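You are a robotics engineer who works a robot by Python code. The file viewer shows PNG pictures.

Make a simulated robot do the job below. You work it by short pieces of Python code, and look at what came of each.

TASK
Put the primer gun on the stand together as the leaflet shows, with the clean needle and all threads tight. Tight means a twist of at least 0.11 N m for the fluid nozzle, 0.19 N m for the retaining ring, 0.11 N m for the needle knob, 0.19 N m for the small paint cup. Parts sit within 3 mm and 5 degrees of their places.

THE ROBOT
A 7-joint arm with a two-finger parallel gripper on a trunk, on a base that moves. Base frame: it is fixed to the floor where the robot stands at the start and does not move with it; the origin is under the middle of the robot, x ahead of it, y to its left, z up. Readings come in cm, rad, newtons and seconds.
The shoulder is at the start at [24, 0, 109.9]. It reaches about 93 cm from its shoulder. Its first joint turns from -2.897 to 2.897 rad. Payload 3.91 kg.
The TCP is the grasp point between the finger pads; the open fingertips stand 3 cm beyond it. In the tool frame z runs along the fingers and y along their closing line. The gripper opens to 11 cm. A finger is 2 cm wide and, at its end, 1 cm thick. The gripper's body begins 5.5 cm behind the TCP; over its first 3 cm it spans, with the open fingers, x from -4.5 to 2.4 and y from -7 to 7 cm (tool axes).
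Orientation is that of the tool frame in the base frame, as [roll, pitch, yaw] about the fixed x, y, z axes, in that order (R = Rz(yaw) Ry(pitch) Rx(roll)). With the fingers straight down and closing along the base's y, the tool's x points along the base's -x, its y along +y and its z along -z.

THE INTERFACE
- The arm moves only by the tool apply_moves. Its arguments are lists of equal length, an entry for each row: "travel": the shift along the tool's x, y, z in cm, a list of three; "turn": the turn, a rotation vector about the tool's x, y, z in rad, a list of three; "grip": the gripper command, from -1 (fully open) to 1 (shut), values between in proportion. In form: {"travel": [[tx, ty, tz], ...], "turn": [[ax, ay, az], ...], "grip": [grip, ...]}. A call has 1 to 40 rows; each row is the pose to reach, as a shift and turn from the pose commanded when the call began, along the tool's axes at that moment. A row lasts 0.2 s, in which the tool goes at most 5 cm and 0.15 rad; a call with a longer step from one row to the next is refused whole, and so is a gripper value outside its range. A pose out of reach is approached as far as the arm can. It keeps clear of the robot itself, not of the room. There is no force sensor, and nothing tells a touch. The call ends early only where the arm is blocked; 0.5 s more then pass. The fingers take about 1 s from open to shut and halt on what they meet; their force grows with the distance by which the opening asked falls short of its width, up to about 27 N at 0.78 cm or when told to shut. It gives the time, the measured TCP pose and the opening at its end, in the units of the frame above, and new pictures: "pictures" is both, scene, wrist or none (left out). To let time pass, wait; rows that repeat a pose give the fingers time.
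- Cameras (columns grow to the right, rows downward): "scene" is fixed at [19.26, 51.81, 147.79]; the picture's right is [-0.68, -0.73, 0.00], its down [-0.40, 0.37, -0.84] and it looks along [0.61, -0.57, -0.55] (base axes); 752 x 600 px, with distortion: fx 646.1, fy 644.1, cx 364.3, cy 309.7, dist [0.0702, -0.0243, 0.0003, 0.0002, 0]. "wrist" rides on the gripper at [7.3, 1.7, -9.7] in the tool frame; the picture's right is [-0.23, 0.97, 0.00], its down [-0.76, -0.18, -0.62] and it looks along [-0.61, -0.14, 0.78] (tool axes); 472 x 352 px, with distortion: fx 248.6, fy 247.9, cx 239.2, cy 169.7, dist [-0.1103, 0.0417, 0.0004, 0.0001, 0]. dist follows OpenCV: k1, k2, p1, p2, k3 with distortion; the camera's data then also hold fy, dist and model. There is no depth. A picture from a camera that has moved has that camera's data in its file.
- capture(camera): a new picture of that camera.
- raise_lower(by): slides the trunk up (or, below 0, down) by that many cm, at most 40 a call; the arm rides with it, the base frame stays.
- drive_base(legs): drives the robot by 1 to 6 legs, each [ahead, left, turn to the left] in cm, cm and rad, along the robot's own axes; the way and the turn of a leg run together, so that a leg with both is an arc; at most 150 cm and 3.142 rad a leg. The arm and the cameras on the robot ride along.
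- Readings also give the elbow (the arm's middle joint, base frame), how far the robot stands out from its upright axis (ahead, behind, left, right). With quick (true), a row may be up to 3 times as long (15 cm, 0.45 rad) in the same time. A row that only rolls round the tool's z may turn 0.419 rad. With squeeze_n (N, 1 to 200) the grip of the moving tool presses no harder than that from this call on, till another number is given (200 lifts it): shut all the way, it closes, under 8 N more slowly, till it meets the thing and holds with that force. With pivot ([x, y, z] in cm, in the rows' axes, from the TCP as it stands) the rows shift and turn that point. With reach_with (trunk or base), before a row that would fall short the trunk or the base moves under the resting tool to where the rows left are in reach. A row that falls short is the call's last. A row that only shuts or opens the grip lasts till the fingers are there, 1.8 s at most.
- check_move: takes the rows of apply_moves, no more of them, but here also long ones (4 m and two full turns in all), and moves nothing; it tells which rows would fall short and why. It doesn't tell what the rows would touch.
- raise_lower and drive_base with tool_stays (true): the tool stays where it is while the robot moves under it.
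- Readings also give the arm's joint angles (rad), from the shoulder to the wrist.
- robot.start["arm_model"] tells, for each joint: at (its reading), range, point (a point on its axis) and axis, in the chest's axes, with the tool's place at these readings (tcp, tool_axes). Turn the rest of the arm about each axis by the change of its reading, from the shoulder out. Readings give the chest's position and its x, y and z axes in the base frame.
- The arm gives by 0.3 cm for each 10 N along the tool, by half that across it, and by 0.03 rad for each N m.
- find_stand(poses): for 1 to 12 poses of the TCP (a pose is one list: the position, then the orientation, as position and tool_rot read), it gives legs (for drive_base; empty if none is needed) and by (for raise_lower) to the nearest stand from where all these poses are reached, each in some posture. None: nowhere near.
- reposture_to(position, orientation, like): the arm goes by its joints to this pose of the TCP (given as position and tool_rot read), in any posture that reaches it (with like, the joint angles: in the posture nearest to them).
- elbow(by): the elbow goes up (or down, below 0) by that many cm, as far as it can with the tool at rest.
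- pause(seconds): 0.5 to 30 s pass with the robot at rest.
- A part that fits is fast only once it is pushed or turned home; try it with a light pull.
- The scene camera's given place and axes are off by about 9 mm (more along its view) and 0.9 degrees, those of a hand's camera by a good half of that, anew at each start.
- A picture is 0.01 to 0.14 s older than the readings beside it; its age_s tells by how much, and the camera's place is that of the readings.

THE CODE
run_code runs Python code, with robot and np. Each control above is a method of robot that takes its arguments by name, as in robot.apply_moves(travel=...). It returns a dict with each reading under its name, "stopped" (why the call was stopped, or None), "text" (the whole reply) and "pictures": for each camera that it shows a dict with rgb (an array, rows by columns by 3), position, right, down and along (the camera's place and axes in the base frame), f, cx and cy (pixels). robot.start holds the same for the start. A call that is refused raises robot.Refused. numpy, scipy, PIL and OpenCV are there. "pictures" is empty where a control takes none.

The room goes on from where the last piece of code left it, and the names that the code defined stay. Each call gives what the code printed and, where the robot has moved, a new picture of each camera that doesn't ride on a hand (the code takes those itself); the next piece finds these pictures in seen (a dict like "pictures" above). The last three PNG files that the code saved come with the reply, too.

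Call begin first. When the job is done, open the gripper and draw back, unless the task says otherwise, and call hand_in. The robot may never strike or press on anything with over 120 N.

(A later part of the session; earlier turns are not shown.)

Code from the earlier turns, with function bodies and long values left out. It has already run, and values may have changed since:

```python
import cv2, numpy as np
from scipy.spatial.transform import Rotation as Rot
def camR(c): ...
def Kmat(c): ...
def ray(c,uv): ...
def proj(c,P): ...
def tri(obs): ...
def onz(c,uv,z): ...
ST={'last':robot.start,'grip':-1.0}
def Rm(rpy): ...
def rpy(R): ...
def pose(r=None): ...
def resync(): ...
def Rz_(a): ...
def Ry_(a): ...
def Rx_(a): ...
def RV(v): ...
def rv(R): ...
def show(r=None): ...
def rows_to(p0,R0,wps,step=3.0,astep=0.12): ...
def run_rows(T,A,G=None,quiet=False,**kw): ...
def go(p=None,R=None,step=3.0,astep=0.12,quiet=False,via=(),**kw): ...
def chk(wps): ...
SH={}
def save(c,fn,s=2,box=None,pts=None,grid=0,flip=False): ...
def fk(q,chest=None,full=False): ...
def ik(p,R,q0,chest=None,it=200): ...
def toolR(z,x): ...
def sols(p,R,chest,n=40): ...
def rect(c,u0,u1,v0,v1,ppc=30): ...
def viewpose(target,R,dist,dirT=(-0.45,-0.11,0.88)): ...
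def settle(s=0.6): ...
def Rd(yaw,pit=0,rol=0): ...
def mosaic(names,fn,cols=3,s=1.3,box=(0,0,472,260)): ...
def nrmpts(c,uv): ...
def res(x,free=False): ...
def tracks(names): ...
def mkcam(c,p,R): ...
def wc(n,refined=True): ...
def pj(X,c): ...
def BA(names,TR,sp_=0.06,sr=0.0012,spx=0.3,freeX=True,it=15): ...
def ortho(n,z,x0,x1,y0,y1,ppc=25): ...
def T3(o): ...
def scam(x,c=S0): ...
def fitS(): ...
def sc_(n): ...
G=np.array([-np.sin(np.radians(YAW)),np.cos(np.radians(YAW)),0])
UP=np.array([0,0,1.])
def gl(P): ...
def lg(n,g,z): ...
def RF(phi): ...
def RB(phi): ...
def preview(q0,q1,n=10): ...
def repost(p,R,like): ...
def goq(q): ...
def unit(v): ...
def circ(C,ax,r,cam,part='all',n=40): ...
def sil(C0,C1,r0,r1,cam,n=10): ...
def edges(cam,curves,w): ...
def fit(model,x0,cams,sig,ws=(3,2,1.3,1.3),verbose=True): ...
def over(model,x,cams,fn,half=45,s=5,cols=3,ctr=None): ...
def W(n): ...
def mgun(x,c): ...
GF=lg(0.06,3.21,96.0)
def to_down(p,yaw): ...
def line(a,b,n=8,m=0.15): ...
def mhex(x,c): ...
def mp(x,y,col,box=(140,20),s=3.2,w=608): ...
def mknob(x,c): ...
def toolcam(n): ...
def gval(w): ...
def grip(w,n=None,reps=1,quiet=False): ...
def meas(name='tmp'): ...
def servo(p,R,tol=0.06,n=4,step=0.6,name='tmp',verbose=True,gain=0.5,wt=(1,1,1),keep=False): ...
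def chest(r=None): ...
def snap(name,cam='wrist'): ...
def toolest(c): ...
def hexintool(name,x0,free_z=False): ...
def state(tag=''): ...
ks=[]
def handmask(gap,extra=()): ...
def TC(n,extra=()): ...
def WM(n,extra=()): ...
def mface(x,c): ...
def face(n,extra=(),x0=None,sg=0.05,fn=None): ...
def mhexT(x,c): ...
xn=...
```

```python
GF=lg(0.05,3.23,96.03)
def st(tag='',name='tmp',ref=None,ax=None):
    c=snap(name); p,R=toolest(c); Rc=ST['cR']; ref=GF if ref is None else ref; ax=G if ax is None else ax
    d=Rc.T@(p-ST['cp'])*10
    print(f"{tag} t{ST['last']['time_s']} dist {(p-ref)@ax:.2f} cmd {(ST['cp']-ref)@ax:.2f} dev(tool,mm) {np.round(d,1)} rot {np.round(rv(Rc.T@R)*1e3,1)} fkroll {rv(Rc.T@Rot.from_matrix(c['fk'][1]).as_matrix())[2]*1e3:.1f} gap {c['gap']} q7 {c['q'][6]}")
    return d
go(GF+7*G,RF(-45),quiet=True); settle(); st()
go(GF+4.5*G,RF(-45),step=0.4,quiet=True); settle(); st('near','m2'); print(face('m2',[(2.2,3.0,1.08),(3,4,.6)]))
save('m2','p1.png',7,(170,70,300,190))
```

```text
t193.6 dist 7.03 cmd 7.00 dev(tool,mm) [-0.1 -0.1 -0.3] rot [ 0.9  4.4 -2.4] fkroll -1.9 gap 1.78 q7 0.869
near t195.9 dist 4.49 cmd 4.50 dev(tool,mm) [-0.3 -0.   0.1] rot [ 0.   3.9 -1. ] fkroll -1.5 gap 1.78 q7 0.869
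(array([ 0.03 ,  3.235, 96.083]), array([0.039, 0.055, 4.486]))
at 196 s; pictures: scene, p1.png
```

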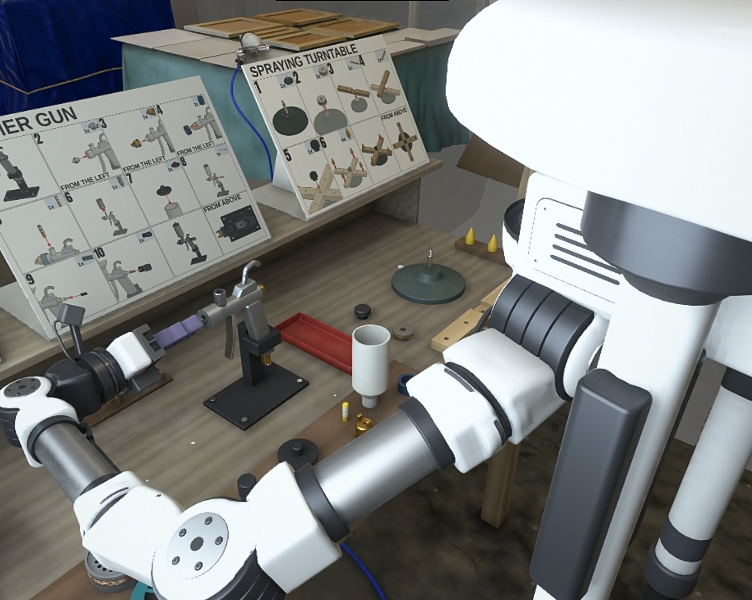

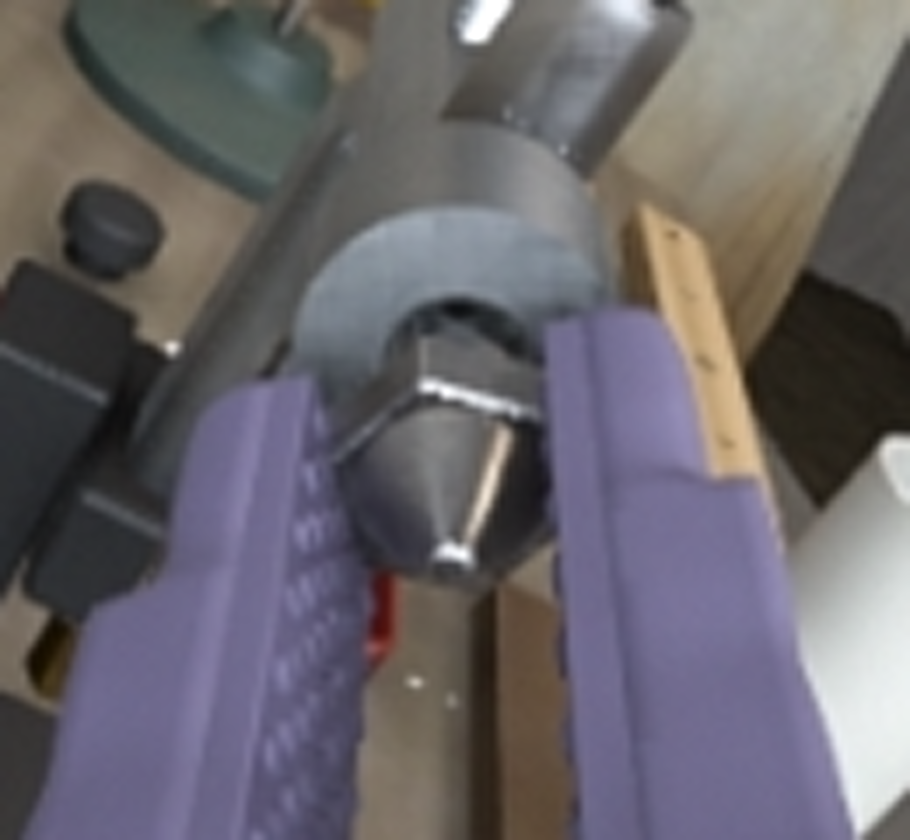

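```python
def feed(dist,stepl=0.15,lim=1.6,**k):
    n=int(round(dist/stepl)); 
    for i in range(n):
        go(ST['cp']+ST['cR'][:,2]*stepl,quiet=True); settle(0.5); d=st('feed',**k)
        if d[2]<-lim or ST['last']['stopped']: return True
    return False
go(ST['cp']+ST['cR']@np.array([0.02,0.04,0.2]),quiet=True)
print(feed(1.35)); snap('m3'); snap('sm3','scene')
save('m3','p1.png',7,(170,70,300,190)); save('sm3','p2.png',10,(150,280,250,360))
```

```text
feed t197.5 dist 4.20 cmd 4.15 dev(tool,mm) [ 0.   0.2 -0.5] rot [ 0.8  3.9 -2.6] fkroll -4.3 gap 1.78 q7 0.864
feed t198.6 dist 3.98 cmd 4.00 dev(tool,mm) [-1.5 -0.2  0.2] rot [-0.2  3.4 -1.5] fkroll -2.0 gap 1.78 q7 0.866
feed t199.4 dist 3.99 cmd 3.85 dev(tool,mm) [-1.2 -0.1 -1.4] rot [ 0.5  2.7 -1.2] fkroll -1.4 gap 1.78 q7 0.866
feed t200.3 dist 3.88 cmd 3.70 dev(tool,mm) [-0.8  0.4 -1.8] rot [ 2.5  3.9 -2.9] fkroll -3.8 gap 1.78 q7 0.862
True
at 200 s; pictures: scene, p1.png, p2.png
```

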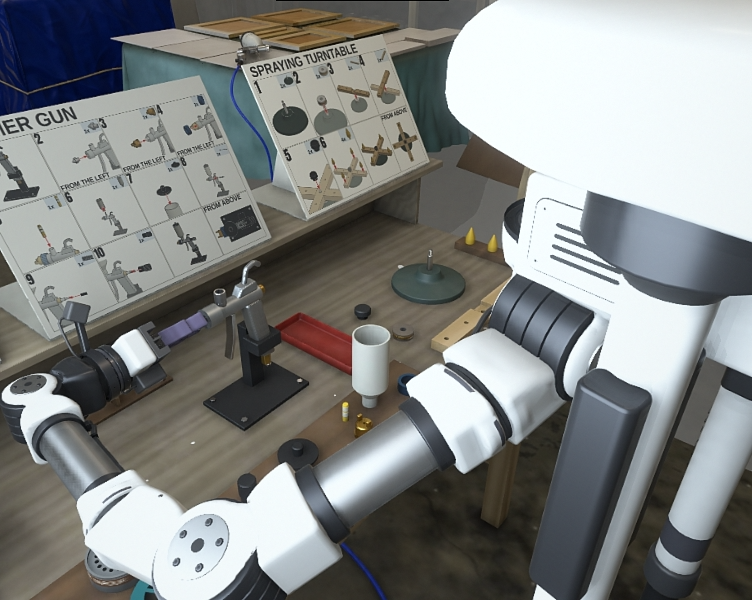

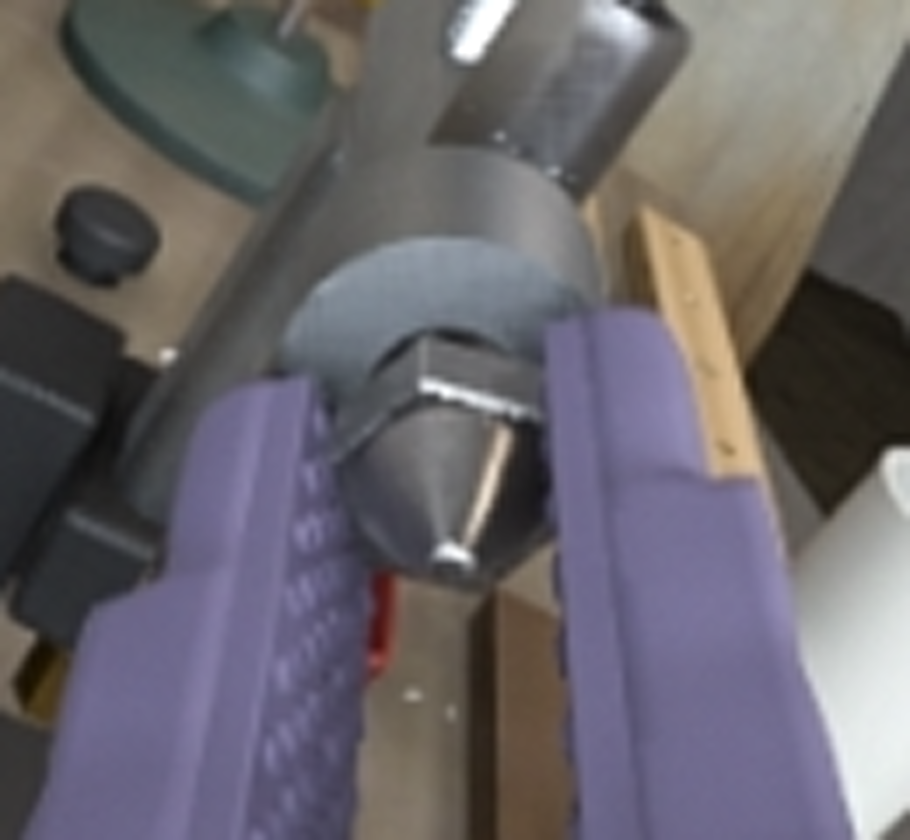

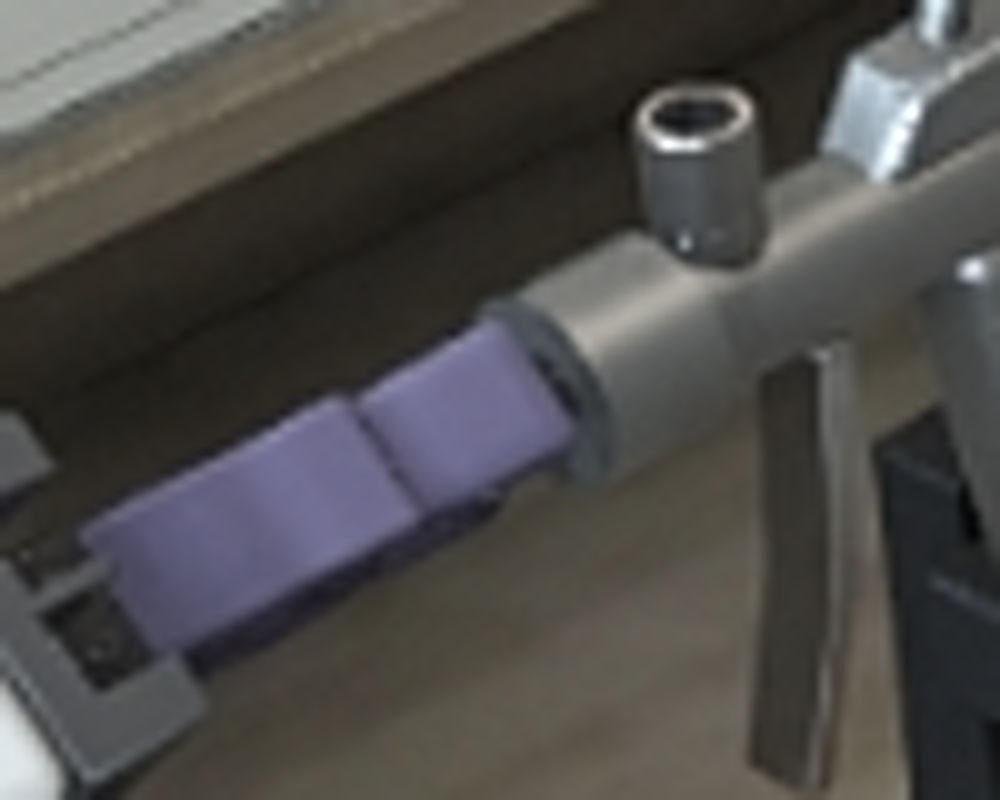

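```python
EXN=[(2.2,3.0,1.08),(3,4,.6)]
x,d=face('m3',EXN,fn='p1.png'); print(x,d)
go(ST['cp']+ST['cR']@np.array([d[0]*0.7,d[1]*0.7,0]),quiet=True); settle(); st('ctr'); print(face('tmp',EXN))
go(ST['cp']+ST['cR'][:,2]*0.1,quiet=True); settle(); st('feed'); print(face('tmp',EXN))
```

```text
[ 0.038  3.237 96.035] [ 0.045 -0.06   3.874]
ctr t201.4 dist 3.85 cmd 3.70 dev(tool,mm) [-0.9 -0.1 -1.5] rot [ 0.7  4.1 -2.4] fkroll -2.8 gap 1.78 q7 0.864
(array([ 0.042,  3.239, 95.994]), array([-0.004, -0.004,  3.841]))
feed t202.4 dist 3.82 cmd 3.60 dev(tool,mm) [-0.5  0.1 -2.2] rot [ 1.7 -1.1 -3. ] fkroll -3.4 gap 1.78 q7 0.862
(array([ 0.045,  3.234, 96.026]), array([-0.003,  0.003,  3.814]))
at 202 s; pictures: scene, p1.png
```

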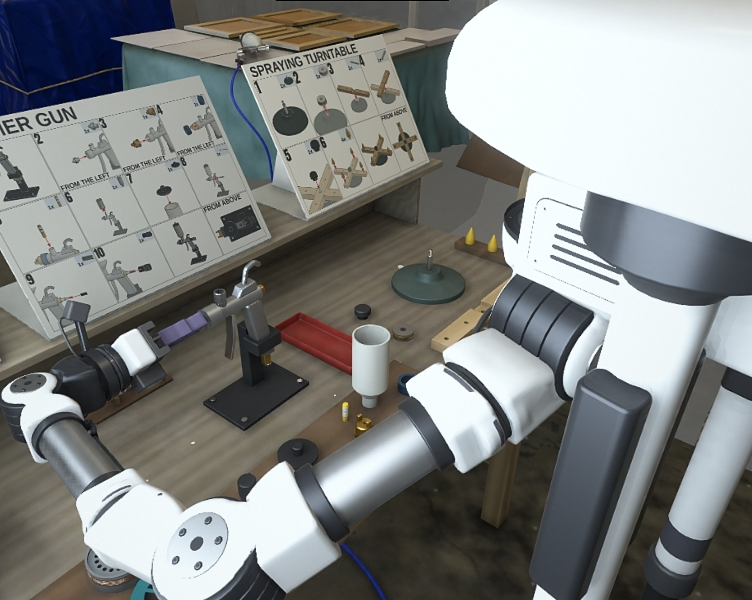

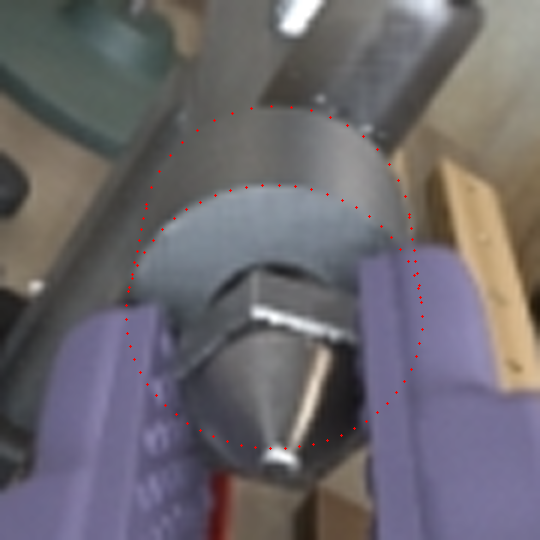

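```python
def roll(deg,dz=0,astep=0.1,lat=None):
    p=ST['cp']+ST['cR'][:,2]*dz
    if lat is not None: p=p+lat
    n=int(np.ceil(abs(np.radians(deg))/astep)); p0,R0=ST['cp'].copy(),ST['cR'].copy()
    T=[p0+(p-p0)*i/n for i in range(1,n+1)];A=[R0@Rz_(np.radians(deg)*i/n) for i in range(1,n+1)]
    r=run_rows(T,A,quiet=True); settle(0.5); return r
def latfix(ref,ax):
    d=ref-ST['cp']; return d-ax*(d@ax)
ks=[]
for i in range(4):
    roll(30,lat=latfix(GF,G)*0.5); st('turn',f'n{i}'); print('   ',face(f'n{i}',EXN)); ks.append(f'n{i}')
mosaic(ks,'m.png',4,4.5,(185,80,285,180))
```

```text
turn t204.5 dist 3.61 cmd 3.60 dev(tool,mm) [-0.7 -0.4 -0.1] rot [ 0.1  4.5 -1.5] fkroll -2.3 gap 1.78 q7 1.295
    (array([ 0.056,  3.226, 96.03 ]), array([0.037, 0.047, 3.611]))
turn t206.6 dist 3.67 cmd 3.60 dev(tool,mm) [-0.1  0.7 -0.7] rot [ 3.3  0.9 -0.8] fkroll -1.5 gap 1.78 q7 1.745
    (array([ 0.01 ,  3.233, 96.025]), array([ 0.002, -0.005,  3.666]))
turn t208.8 dist 3.74 cmd 3.60 dev(tool,mm) [-0.3  0.  -1.4] rot [-2.4 -1.9  1.3] fkroll 1.0 gap 1.78 q7 2.215
    (array([ 0.058,  3.238, 96.009]), array([0.014, 0.005, 3.73 ]))
turn t210.8 dist 3.63 cmd 3.60 dev(tool,mm) [-0.2  0.7 -0.3] rot [-2.1 -5.1 -0.5] fkroll -1.2 gap 1.78 q7 2.679
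    (array([ 0.034,  3.225, 95.971]), array([ 0.04 , -0.017,  3.631]))
at 211 s; pictures: scene, m.png
```

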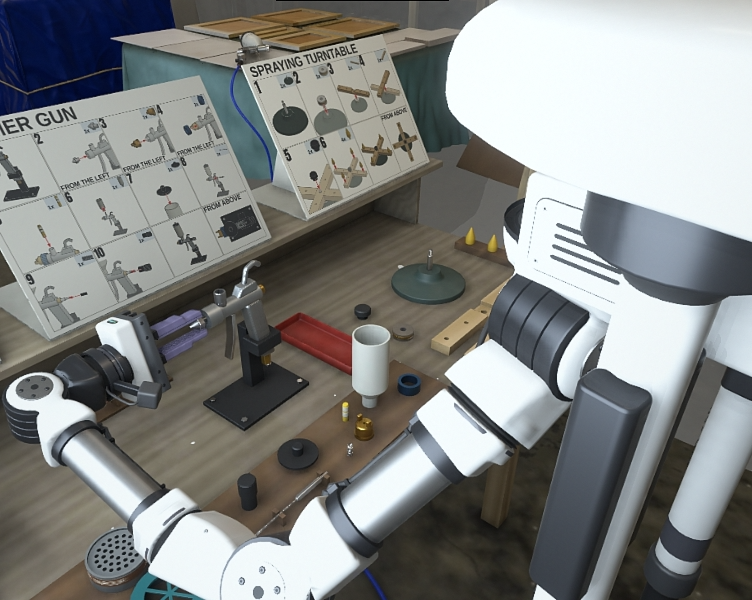

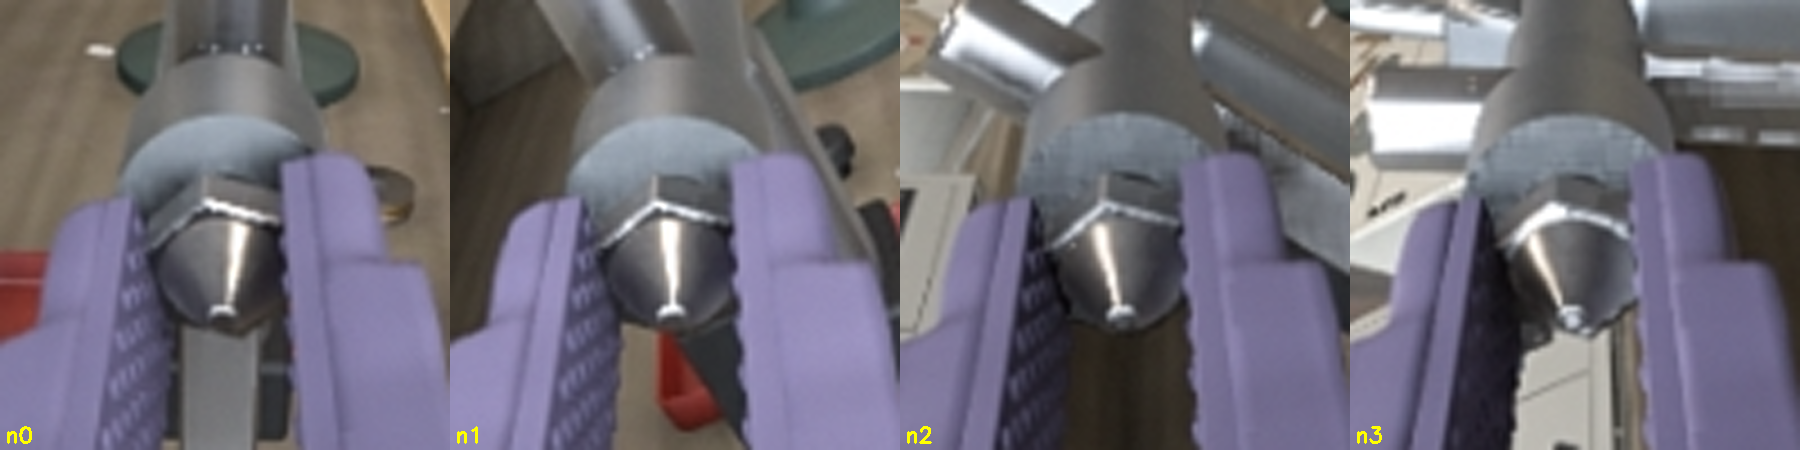

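```python
for i in range(4):
    roll(-30,dz=0.15 if i==0 or d[2]>-1.6 else 0); d=st('back',f'n{i}'); print('   ',face(f'n{i}',EXN))
mosaic(ks,'m.png',4,4.5,(185,80,285,180))
```

```text
back t212.7 dist 3.54 cmd 3.45 dev(tool,mm) [ 0.3  1.1 -0.9] rot [ 0.4 -0.2 -2.5] fkroll -3.9 gap 1.78 q7 2.204
    (array([-0.051,  3.234, 96.016]), array([ 0.03 , -0.029,  3.54 ]))
back t215.1 dist 3.36 cmd 3.30 dev(tool,mm) [-0.   0.1 -0.6] rot [-0.3  0.8 -3. ] fkroll -3.2 gap 2.01 q7 1.742
    (array([ 0.02 ,  3.236, 96.006]), array([-0.019,  0.022,  3.358]))
back t217.4 dist 3.18 cmd 3.15 dev(tool,mm) [-0.6  0.1 -0.3] rot [ 1.4  1.5 -3.3] fkroll -3.4 gap 1.79 q7 1.295
    (array([ 0.012,  3.212, 96.035]), array([0.047, 0.032, 3.195]))
back t219.7 dist 3.09 cmd 3.00 dev(tool,mm) [-1.7 -0.2 -0.9] rot [ 3.9 -4.1 -0.7] fkroll 0.1 gap 2.02 q7 0.857
    (array([ 0.045,  3.224, 96.024]), array([0.175, 0.031, 3.091]))
at 220 s; pictures: scene, m.png
```

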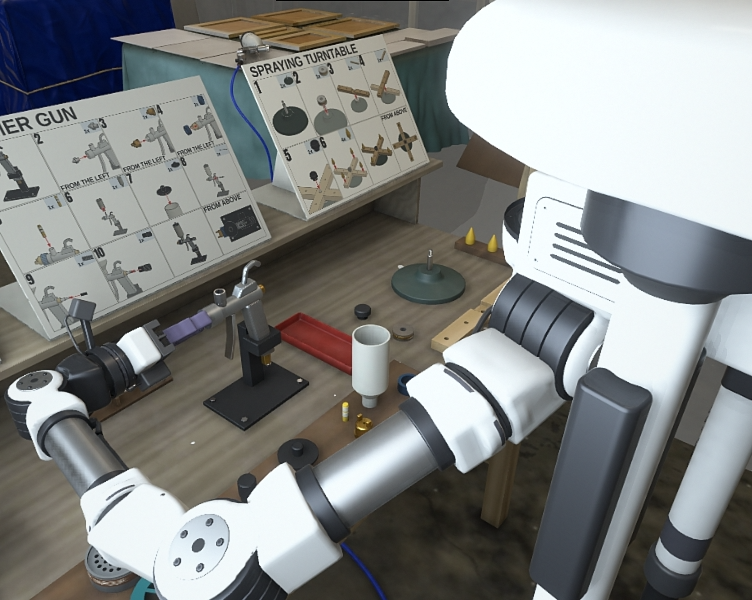

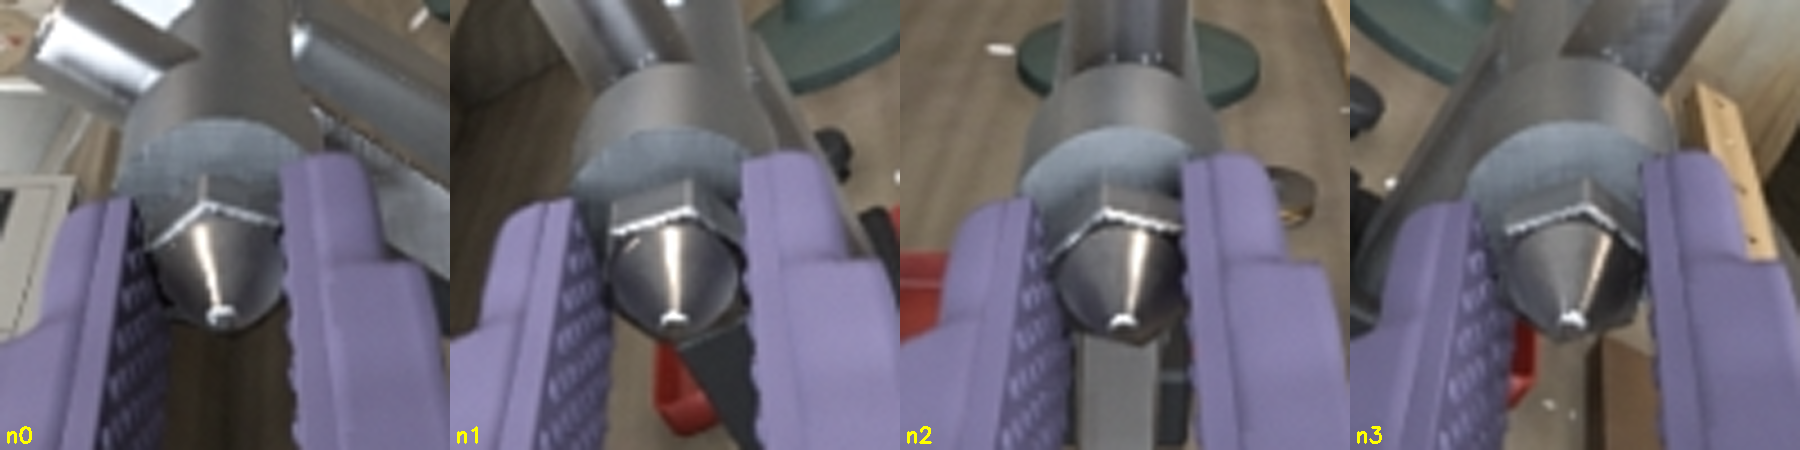

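```python
go(GF+3.15*G,quiet=True); settle(); st('ease','n4'); print('   ',face('n4',EXN)); ks=['n4']
for i in range(4):
    roll(30); d=st('cw',f'n{i+5}'); print('   ',face(f'n{i+5}',EXN)); ks.append(f'n{i+5}')
snap('sn','scene')
mosaic(ks,'m.png',3,6,(185,80,285,180)); save('sn','p2.png',10,(150,280,250,360))
```

```text
ease t220.7 dist 3.11 cmd 3.15 dev(tool,mm) [-1.8 -0.3  0.4] rot [ 3.4 -4.9 -0.9] fkroll -0.6 gap 2.02 q7 0.857
    (array([ 0.041,  3.229, 95.999]), array([0.167, 0.023, 3.114]))
cw t222.8 dist 3.12 cmd 3.15 dev(tool,mm) [-0.1  0.2  0.3] rot [ 0.   1.2 -1.5] fkroll -1.5 gap 1.8 q7 1.295
    (array([ 0.011,  3.214, 96.065]), array([0.034, 0.03 , 3.134]))
cw t224.8 dist 3.11 cmd 3.15 dev(tool,mm) [-0.3  0.3  0.4] rot [3.9 3.6 0.4] fkroll 0.0 gap 1.8 q7 1.751
    (array([ 0.006,  3.237, 96.053]), array([0.048, 0.021, 3.104]))
cw t226.9 dist 3.07 cmd 3.15 dev(tool,mm) [-0.5  0.5  0.8] rot [ 1.5 -0.5  2.3] fkroll 1.2 gap 1.8 q7 2.206
    (array([-0.003,  3.219, 95.976]), array([0.056, 0.028, 3.082]))
cw t229.1 dist 3.17 cmd 3.15 dev(tool,mm) [ 0.1  0.1 -0.2] rot [ 0.9 -1.   3.3] fkroll 3.7 gap 1.8 q7 2.683
    (array([ 0.028,  3.222, 96.015]), array([0.014, 0.018, 3.174]))
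at 229 s; pictures: scene, m.png, p2.png
```

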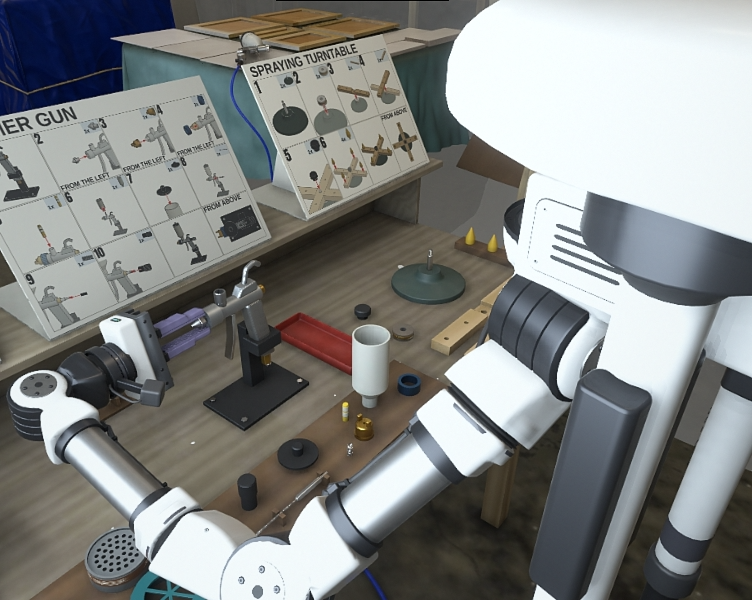

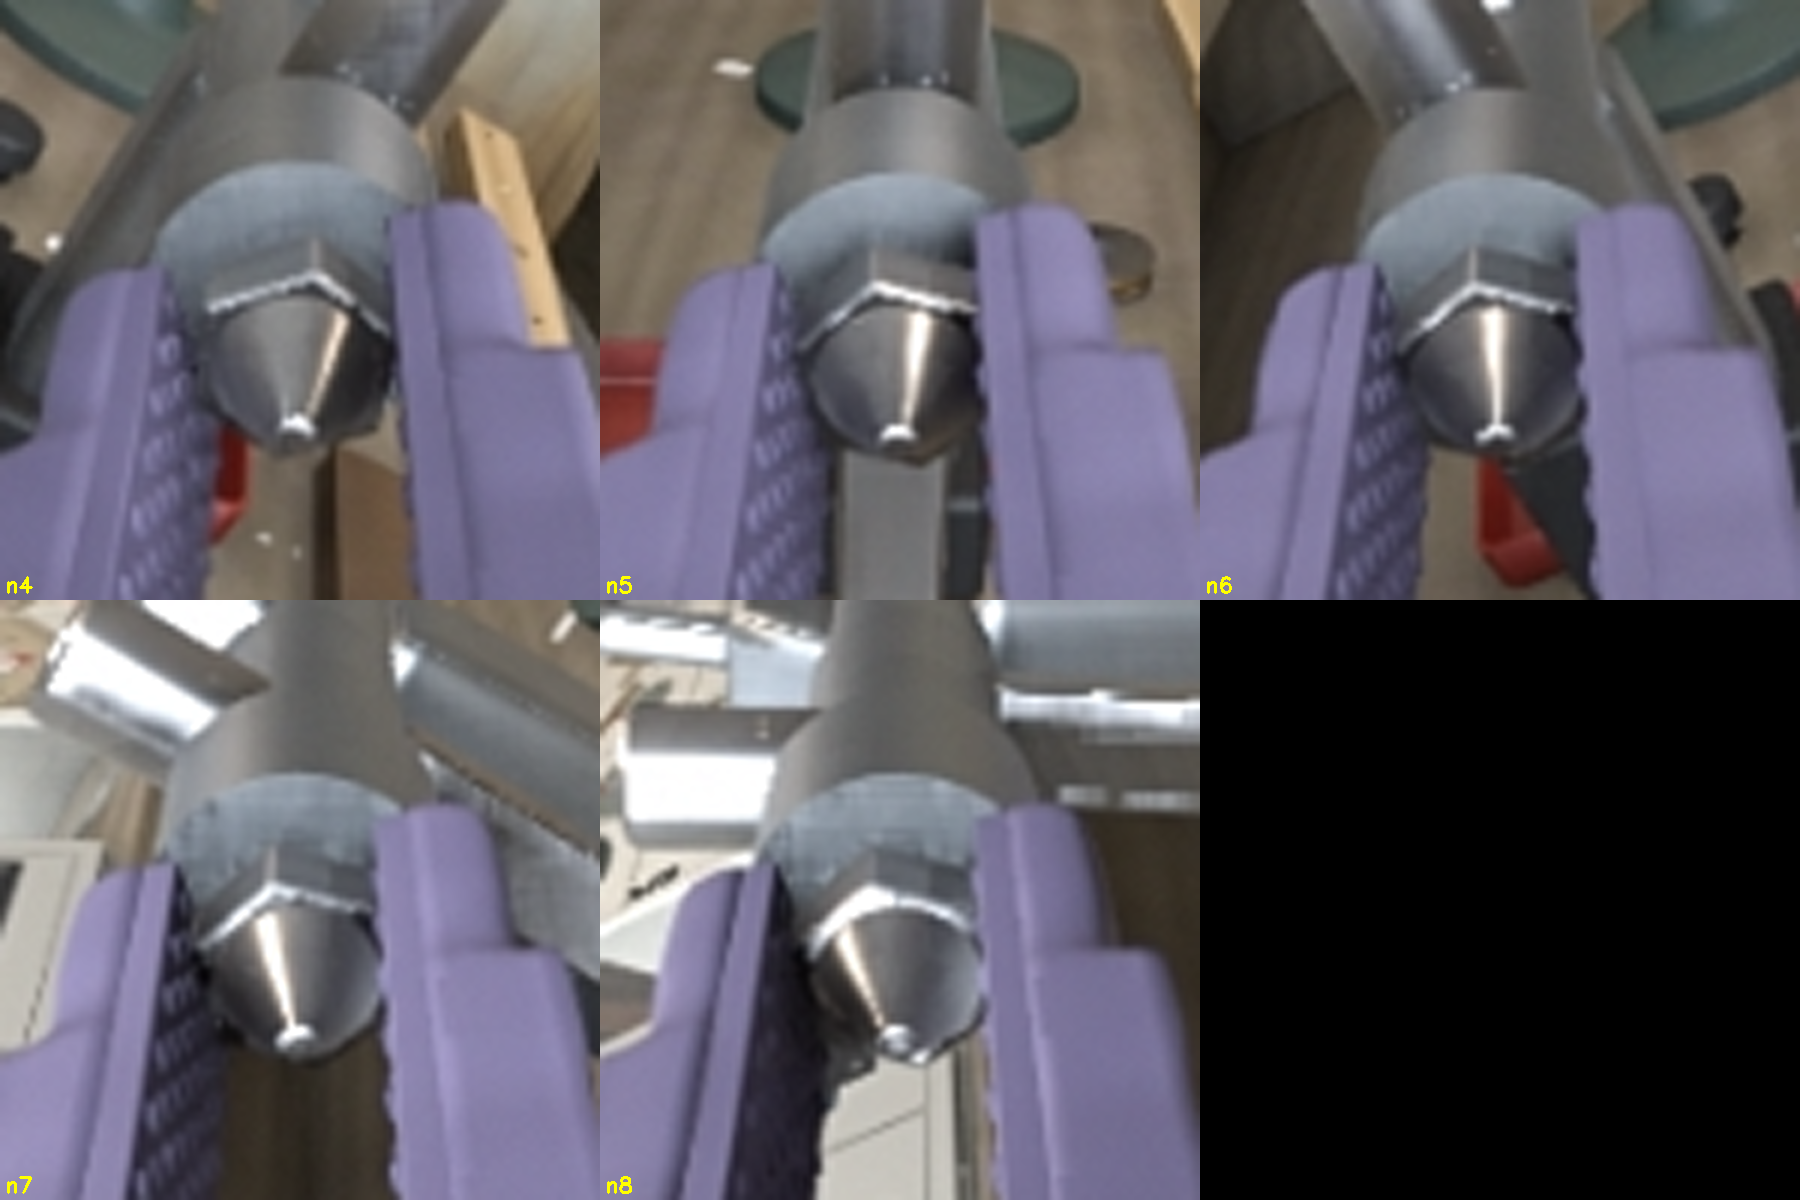

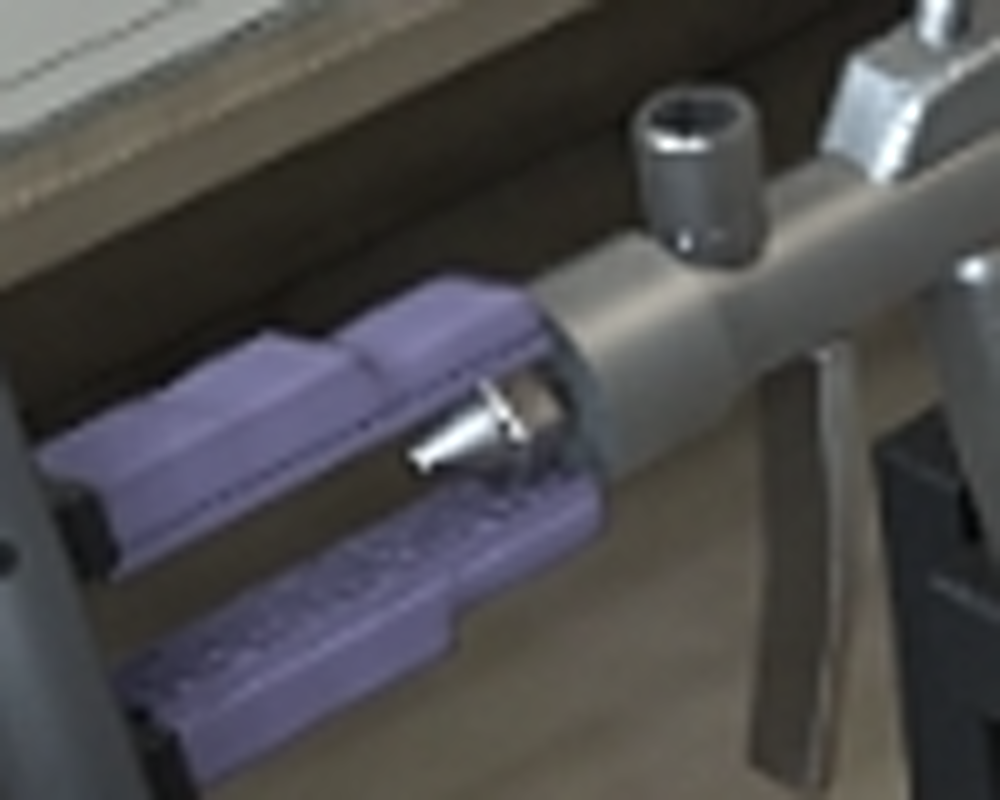

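```python
def tipv(n,box=(225,140,245,160)):
    im=SH[n]['rgb'].astype(float).min(2)[box[1]:box[3],box[0]:box[2]]; w_=np.clip(im-0.8*im.max(),0,None); Y,X=np.mgrid[box[1]:box[3],box[0]:box[2]]; return round((w_*X).sum()/w_.sum(),2),round((w_*Y).sum()/w_.sum(),2)
print(tipv('n8'))
go(GF+3.42*G,step=0.1,quiet=True); settle(); st('pull','n9'); print('   ',face('n9',EXN),tipv('n9'))
go(GF+3.17*G,step=0.1,quiet=True); settle(); st('back','n10'); print('   ',face('n10',EXN),tipv('n10'))
mosaic(['n8','n9','n10'],'m.png',3,6,(185,80,285,180))
```

```text
(np.float64(230.8), np.float64(146.59))
pull t230.5 dist 3.15 cmd 3.42 dev(tool,mm) [-0.1  0.2  2.7] rot [-0.  -1.1  3.2] fkroll 3.4 gap 1.8 q7 2.683
    (array([ 0.033,  3.22 , 95.998]), array([0.02 , 0.019, 3.156])) (np.float64(230.42), np.float64(145.97))
back t231.8 dist 3.16 cmd 3.17 dev(tool,mm) [-0.   0.2  0.1] rot [-0.4 -1.3  3.3] fkroll 3.6 gap 1.8 q7 2.683
    (array([ 0.035,  3.222, 95.994]), array([0.013, 0.02 , 3.172])) (np.float64(229.82), np.float64(145.04))
at 232 s; pictures: scene, m.png
```

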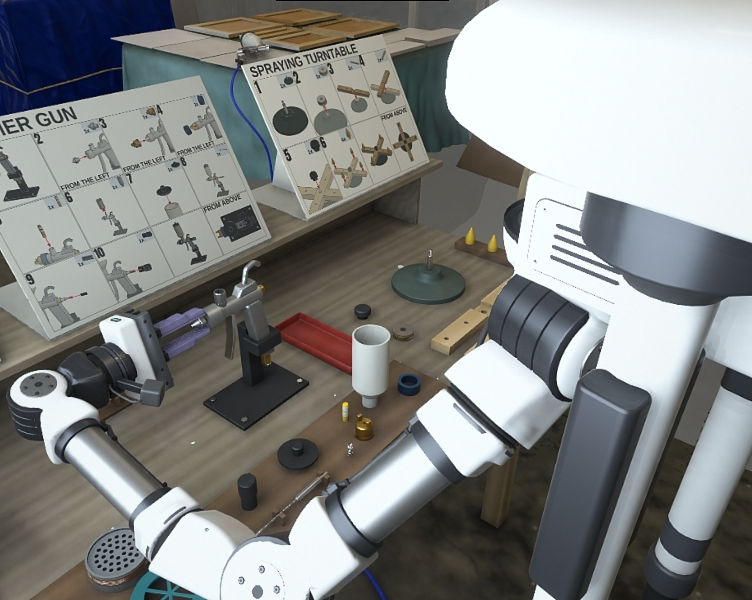

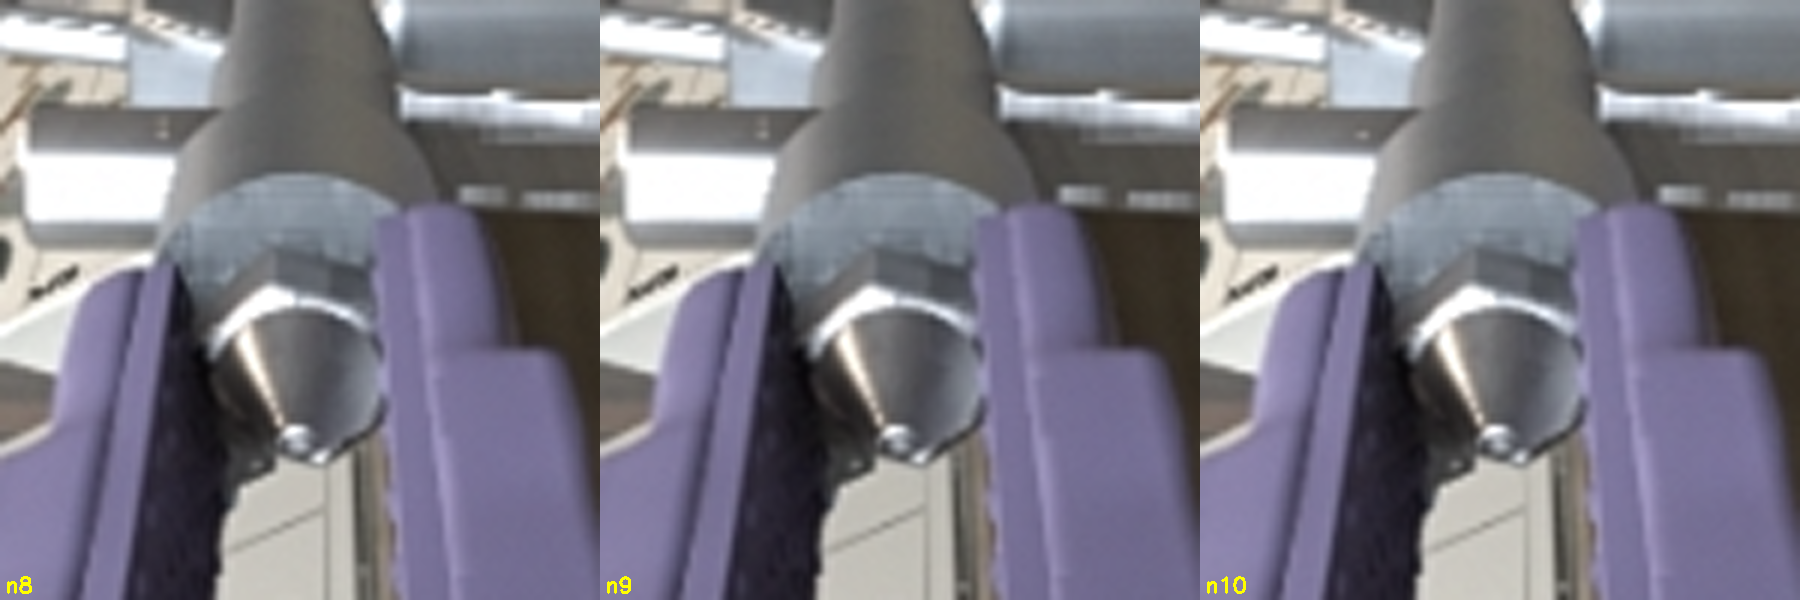

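```python
def stroke_noz(tag,n=14,a0=-45,steps=4,da=30):
    grip(3.0,quiet=True); go(GF+3.25*G,RF(a0),astep=0.14,quiet=True); settle(); st('open',tag+'o'); x,d=face(tag+'o',EXN); print('   ',d)
    grip(0,n=n,quiet=True); out=[tag+'o']
    for i in range(steps):
        roll(da,dz=0.02); st('cw',f'{tag}{i}'); 
        if ST['last']['finger_gap']>1.88: out.append(f'{tag}{i}'); return out,True
    return out+[f'{tag}{i}'],False
ks=[]
for j in range(3):
    o,sl=stroke_noz(f'o{j}'); ks+=o
    if sl: print('slip'); break
mosaic(ks,'m.png',3,6,(185,80,285,180)); snap('sn','scene'); save('sn','p2.png',10,(150,280,250,360))
```

```text
open t237.2 dist 3.26 cmd 3.25 dev(tool,mm) [-1.2  0.4 -0.1] rot [ 0.6 -4.1  3.8] fkroll 3.5 gap 2.98 q7 0.855
    [0.079 0.011 3.272]
cw t241.4 dist 3.31 cmd 3.23 dev(tool,mm) [ 0.1 -0.1 -0.8] rot [-1.1 -7.9 -2.1] fkroll -2.3 gap 1.74 q7 1.288
cw t243.5 dist 3.26 cmd 3.21 dev(tool,mm) [-0.3  0.3 -0.5] rot [-2.2 -4.2 -0.1] fkroll -0.2 gap 1.74 q7 1.742
cw t245.5 dist 3.28 cmd 3.19 dev(tool,mm) [-0.2  0.5 -0.9] rot [-1.6 -0.4  1. ] fkroll -0.3 gap 1.74 q7 2.21
cw t247.5 dist 3.24 cmd 3.17 dev(tool,mm) [ 0.   0.3 -0.7] rot [-1.4 -4.1  4.5] fkroll 3.4 gap 1.74 q7 2.677
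open t253.5 dist 3.30 cmd 3.25 dev(tool,mm) [ 0.4  0.8 -0.5] rot [-1.  -0.3 -2.1] fkroll -2.6 gap 2.96 q7 0.841
    [-0.048 -0.018  3.301]
cw t257.5 dist 3.24 cmd 3.23 dev(tool,mm) [ 0.5  0.2 -0.1] rot [ 0.7 -0.5  2.6] fkroll 2.1 gap 1.78 q7 1.286
cw t259.6 dist 3.22 cmd 3.21 dev(tool,mm) [-0.1  0.1 -0.1] rot [ 0.7  1.  -0.6] fkroll -1.2 gap 1.78 q7 1.735
cw t261.5 dist 3.25 cmd 3.19 dev(tool,mm) [ 0.2  0.3 -0.6] rot [-2.7  1.5 -1.1] fkroll -2.2 gap 1.78 q7 2.199
cw t263.6 dist 3.25 cmd 3.17 dev(tool,mm) [ 0.4  0.5 -0.8] rot [0.2 2.  6. ] fkroll 6.7 gap 1.78 q7 2.683
open t268.6 dist 3.24 cmd 3.25 dev(tool,mm) [-0.9  0.3  0.1] rot [-0.9  4.3  0.9] fkroll 0.5 gap 2.96 q7 0.841
    [ 0.092 -0.074  3.244]
cw t272.7 dist 3.22 cmd 3.23 dev(tool,mm) [-0.6  0.4  0.1] rot [ 1.4 -0.6  1.6] fkroll 1.4 gap 1.82 q7 1.286
cw t274.7 dist 3.20 cmd 3.21 dev(tool,mm) [-1.5  0.9  0.1] rot [ 1.9 -1.1 -3.3] fkroll -3.1 gap 1.82 q7 1.738
cw t276.9 dist 3.19 cmd 3.19 dev(tool,mm) [-0.7  0.8  0. ] rot [-3.4 -6.2  0.9] fkroll 0.5 gap 1.82 q7 2.194
cw t279.0 dist 3.20 cmd 3.17 dev(tool,mm) [-0.1  0.4 -0.3] rot [-1.6 -3.8  4. ] fkroll 2.6 gap 1.82 q7 2.676
at 279 s; pictures: scene, m.png, p2.png
```

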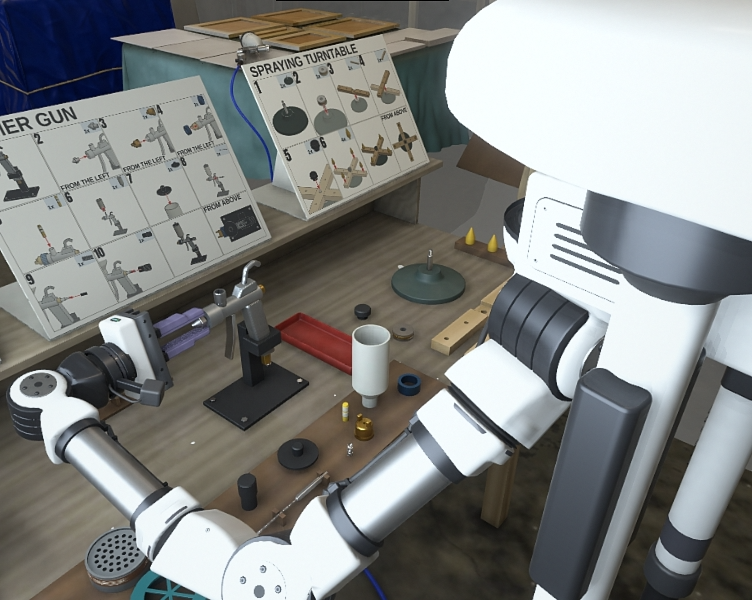

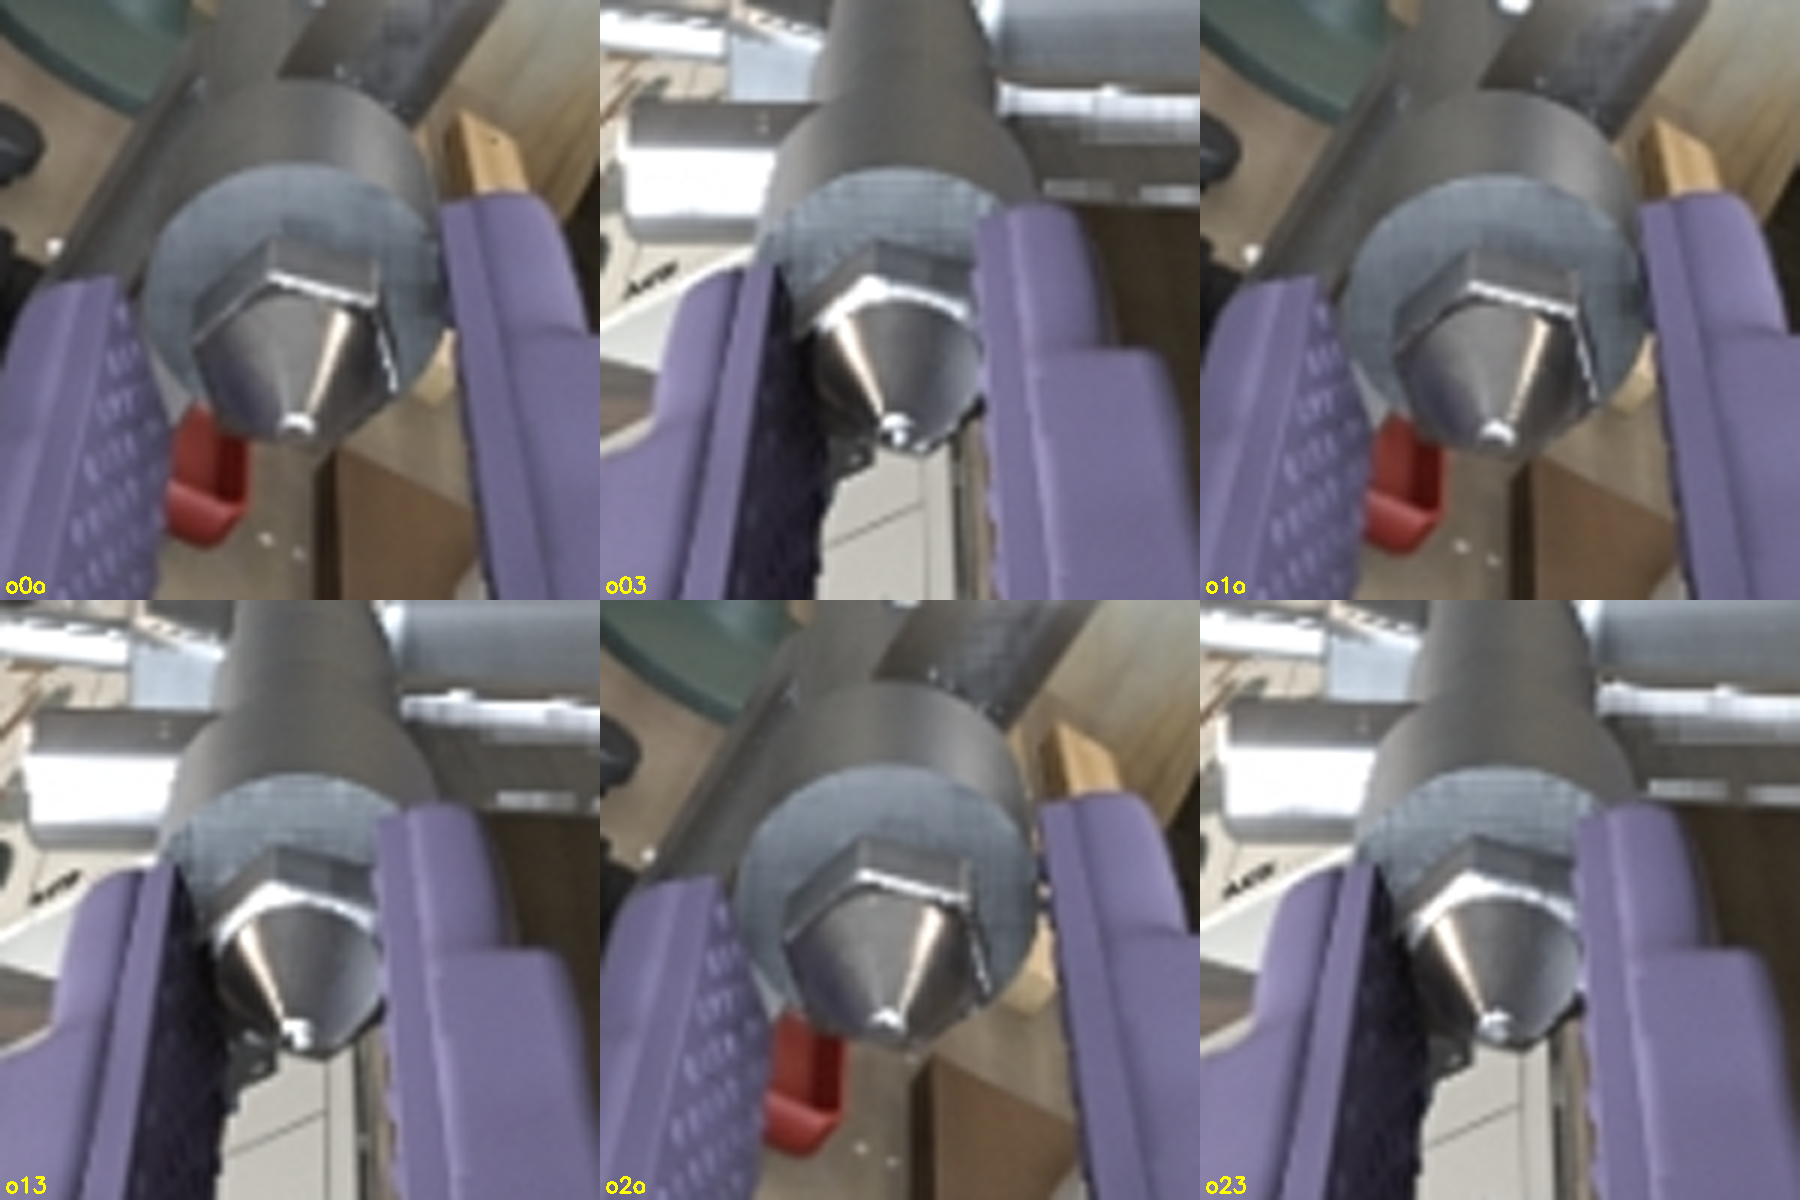

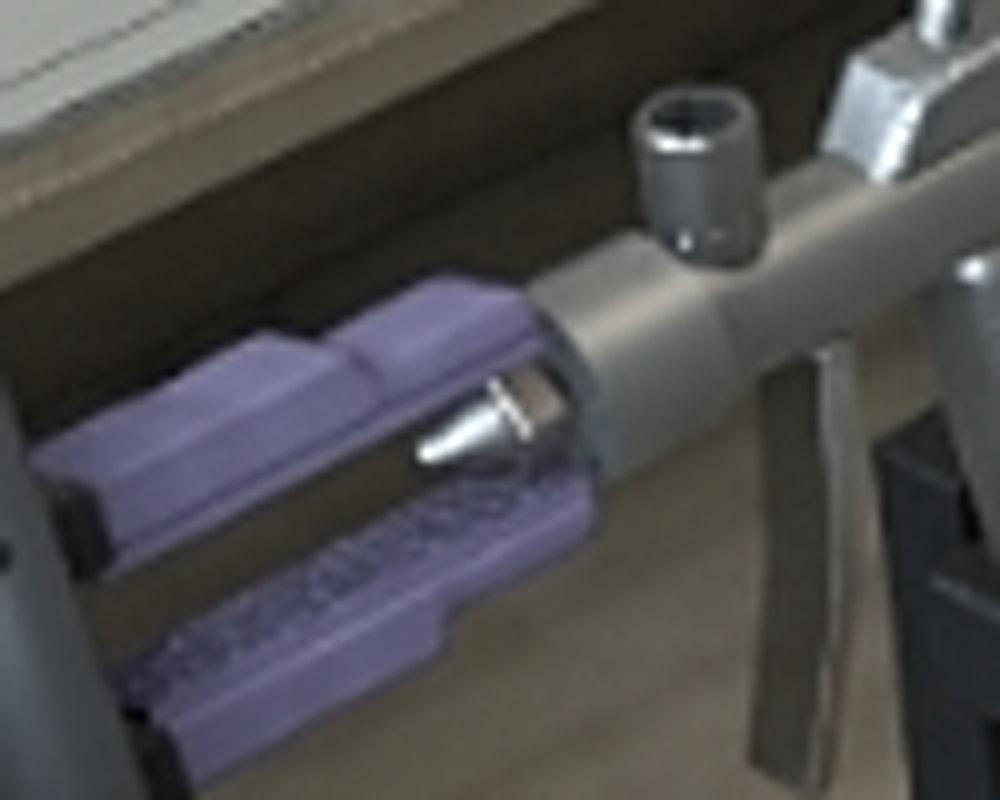

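```python
import io, contextlib
ks=[]
for j in range(3,9):
    buf=io.StringIO()
    with contextlib.redirect_stdout(buf): o,sl=stroke_noz(f'o{j}')
    ks+=o; print(j,buf.getvalue().strip().split('\n')[-1])
    if sl: print('slip'); print(buf.getvalue()); break
mosaic(ks[-6:],'m.png',3,6,(185,80,285,180)); snap('sn2','scene'); save('sn2','p2.png',10,(150,280,250,360))
```

```text
3 cw t294.9 dist 3.26 cmd 3.17 dev(tool,mm) [-0.  -0.5 -0.9] rot [-1.5 -0.8 -5.3] fkroll -5.7 gap 1.75 q7 2.662
4 cw t310.9 dist 3.12 cmd 3.17 dev(tool,mm) [-0.5 -0.2  0.5] rot [ 0.8 -2.8  1.9] fkroll 2.4 gap 1.78 q7 2.669
5 cw t326.7 dist 3.22 cmd 3.17 dev(tool,mm) [-0.5  0.8 -0.5] rot [-3.5 -0.4 -1.4] fkroll -2.0 gap 1.8 q7 2.672
6 cw t342.9 dist 3.15 cmd 3.17 dev(tool,mm) [0.4 0.5 0.2] rot [-5.8  1.  -3.9] fkroll -4.7 gap 1.78 q7 2.658
7 cw t359.2 dist 3.11 cmd 3.17 dev(tool,mm) [0.1 0.5 0.6] rot [-0.8 -0.1 -1.5] fkroll -0.8 gap 1.75 q7 2.662
8 cw t375.4 dist 3.18 cmd 3.17 dev(tool,mm) [-1.   0.6 -0.1] rot [-3.  -1.8  0.3] fkroll -1.1 gap 1.79 q7 2.663
at 375 s; pictures: scene, m.png, p2.png
```

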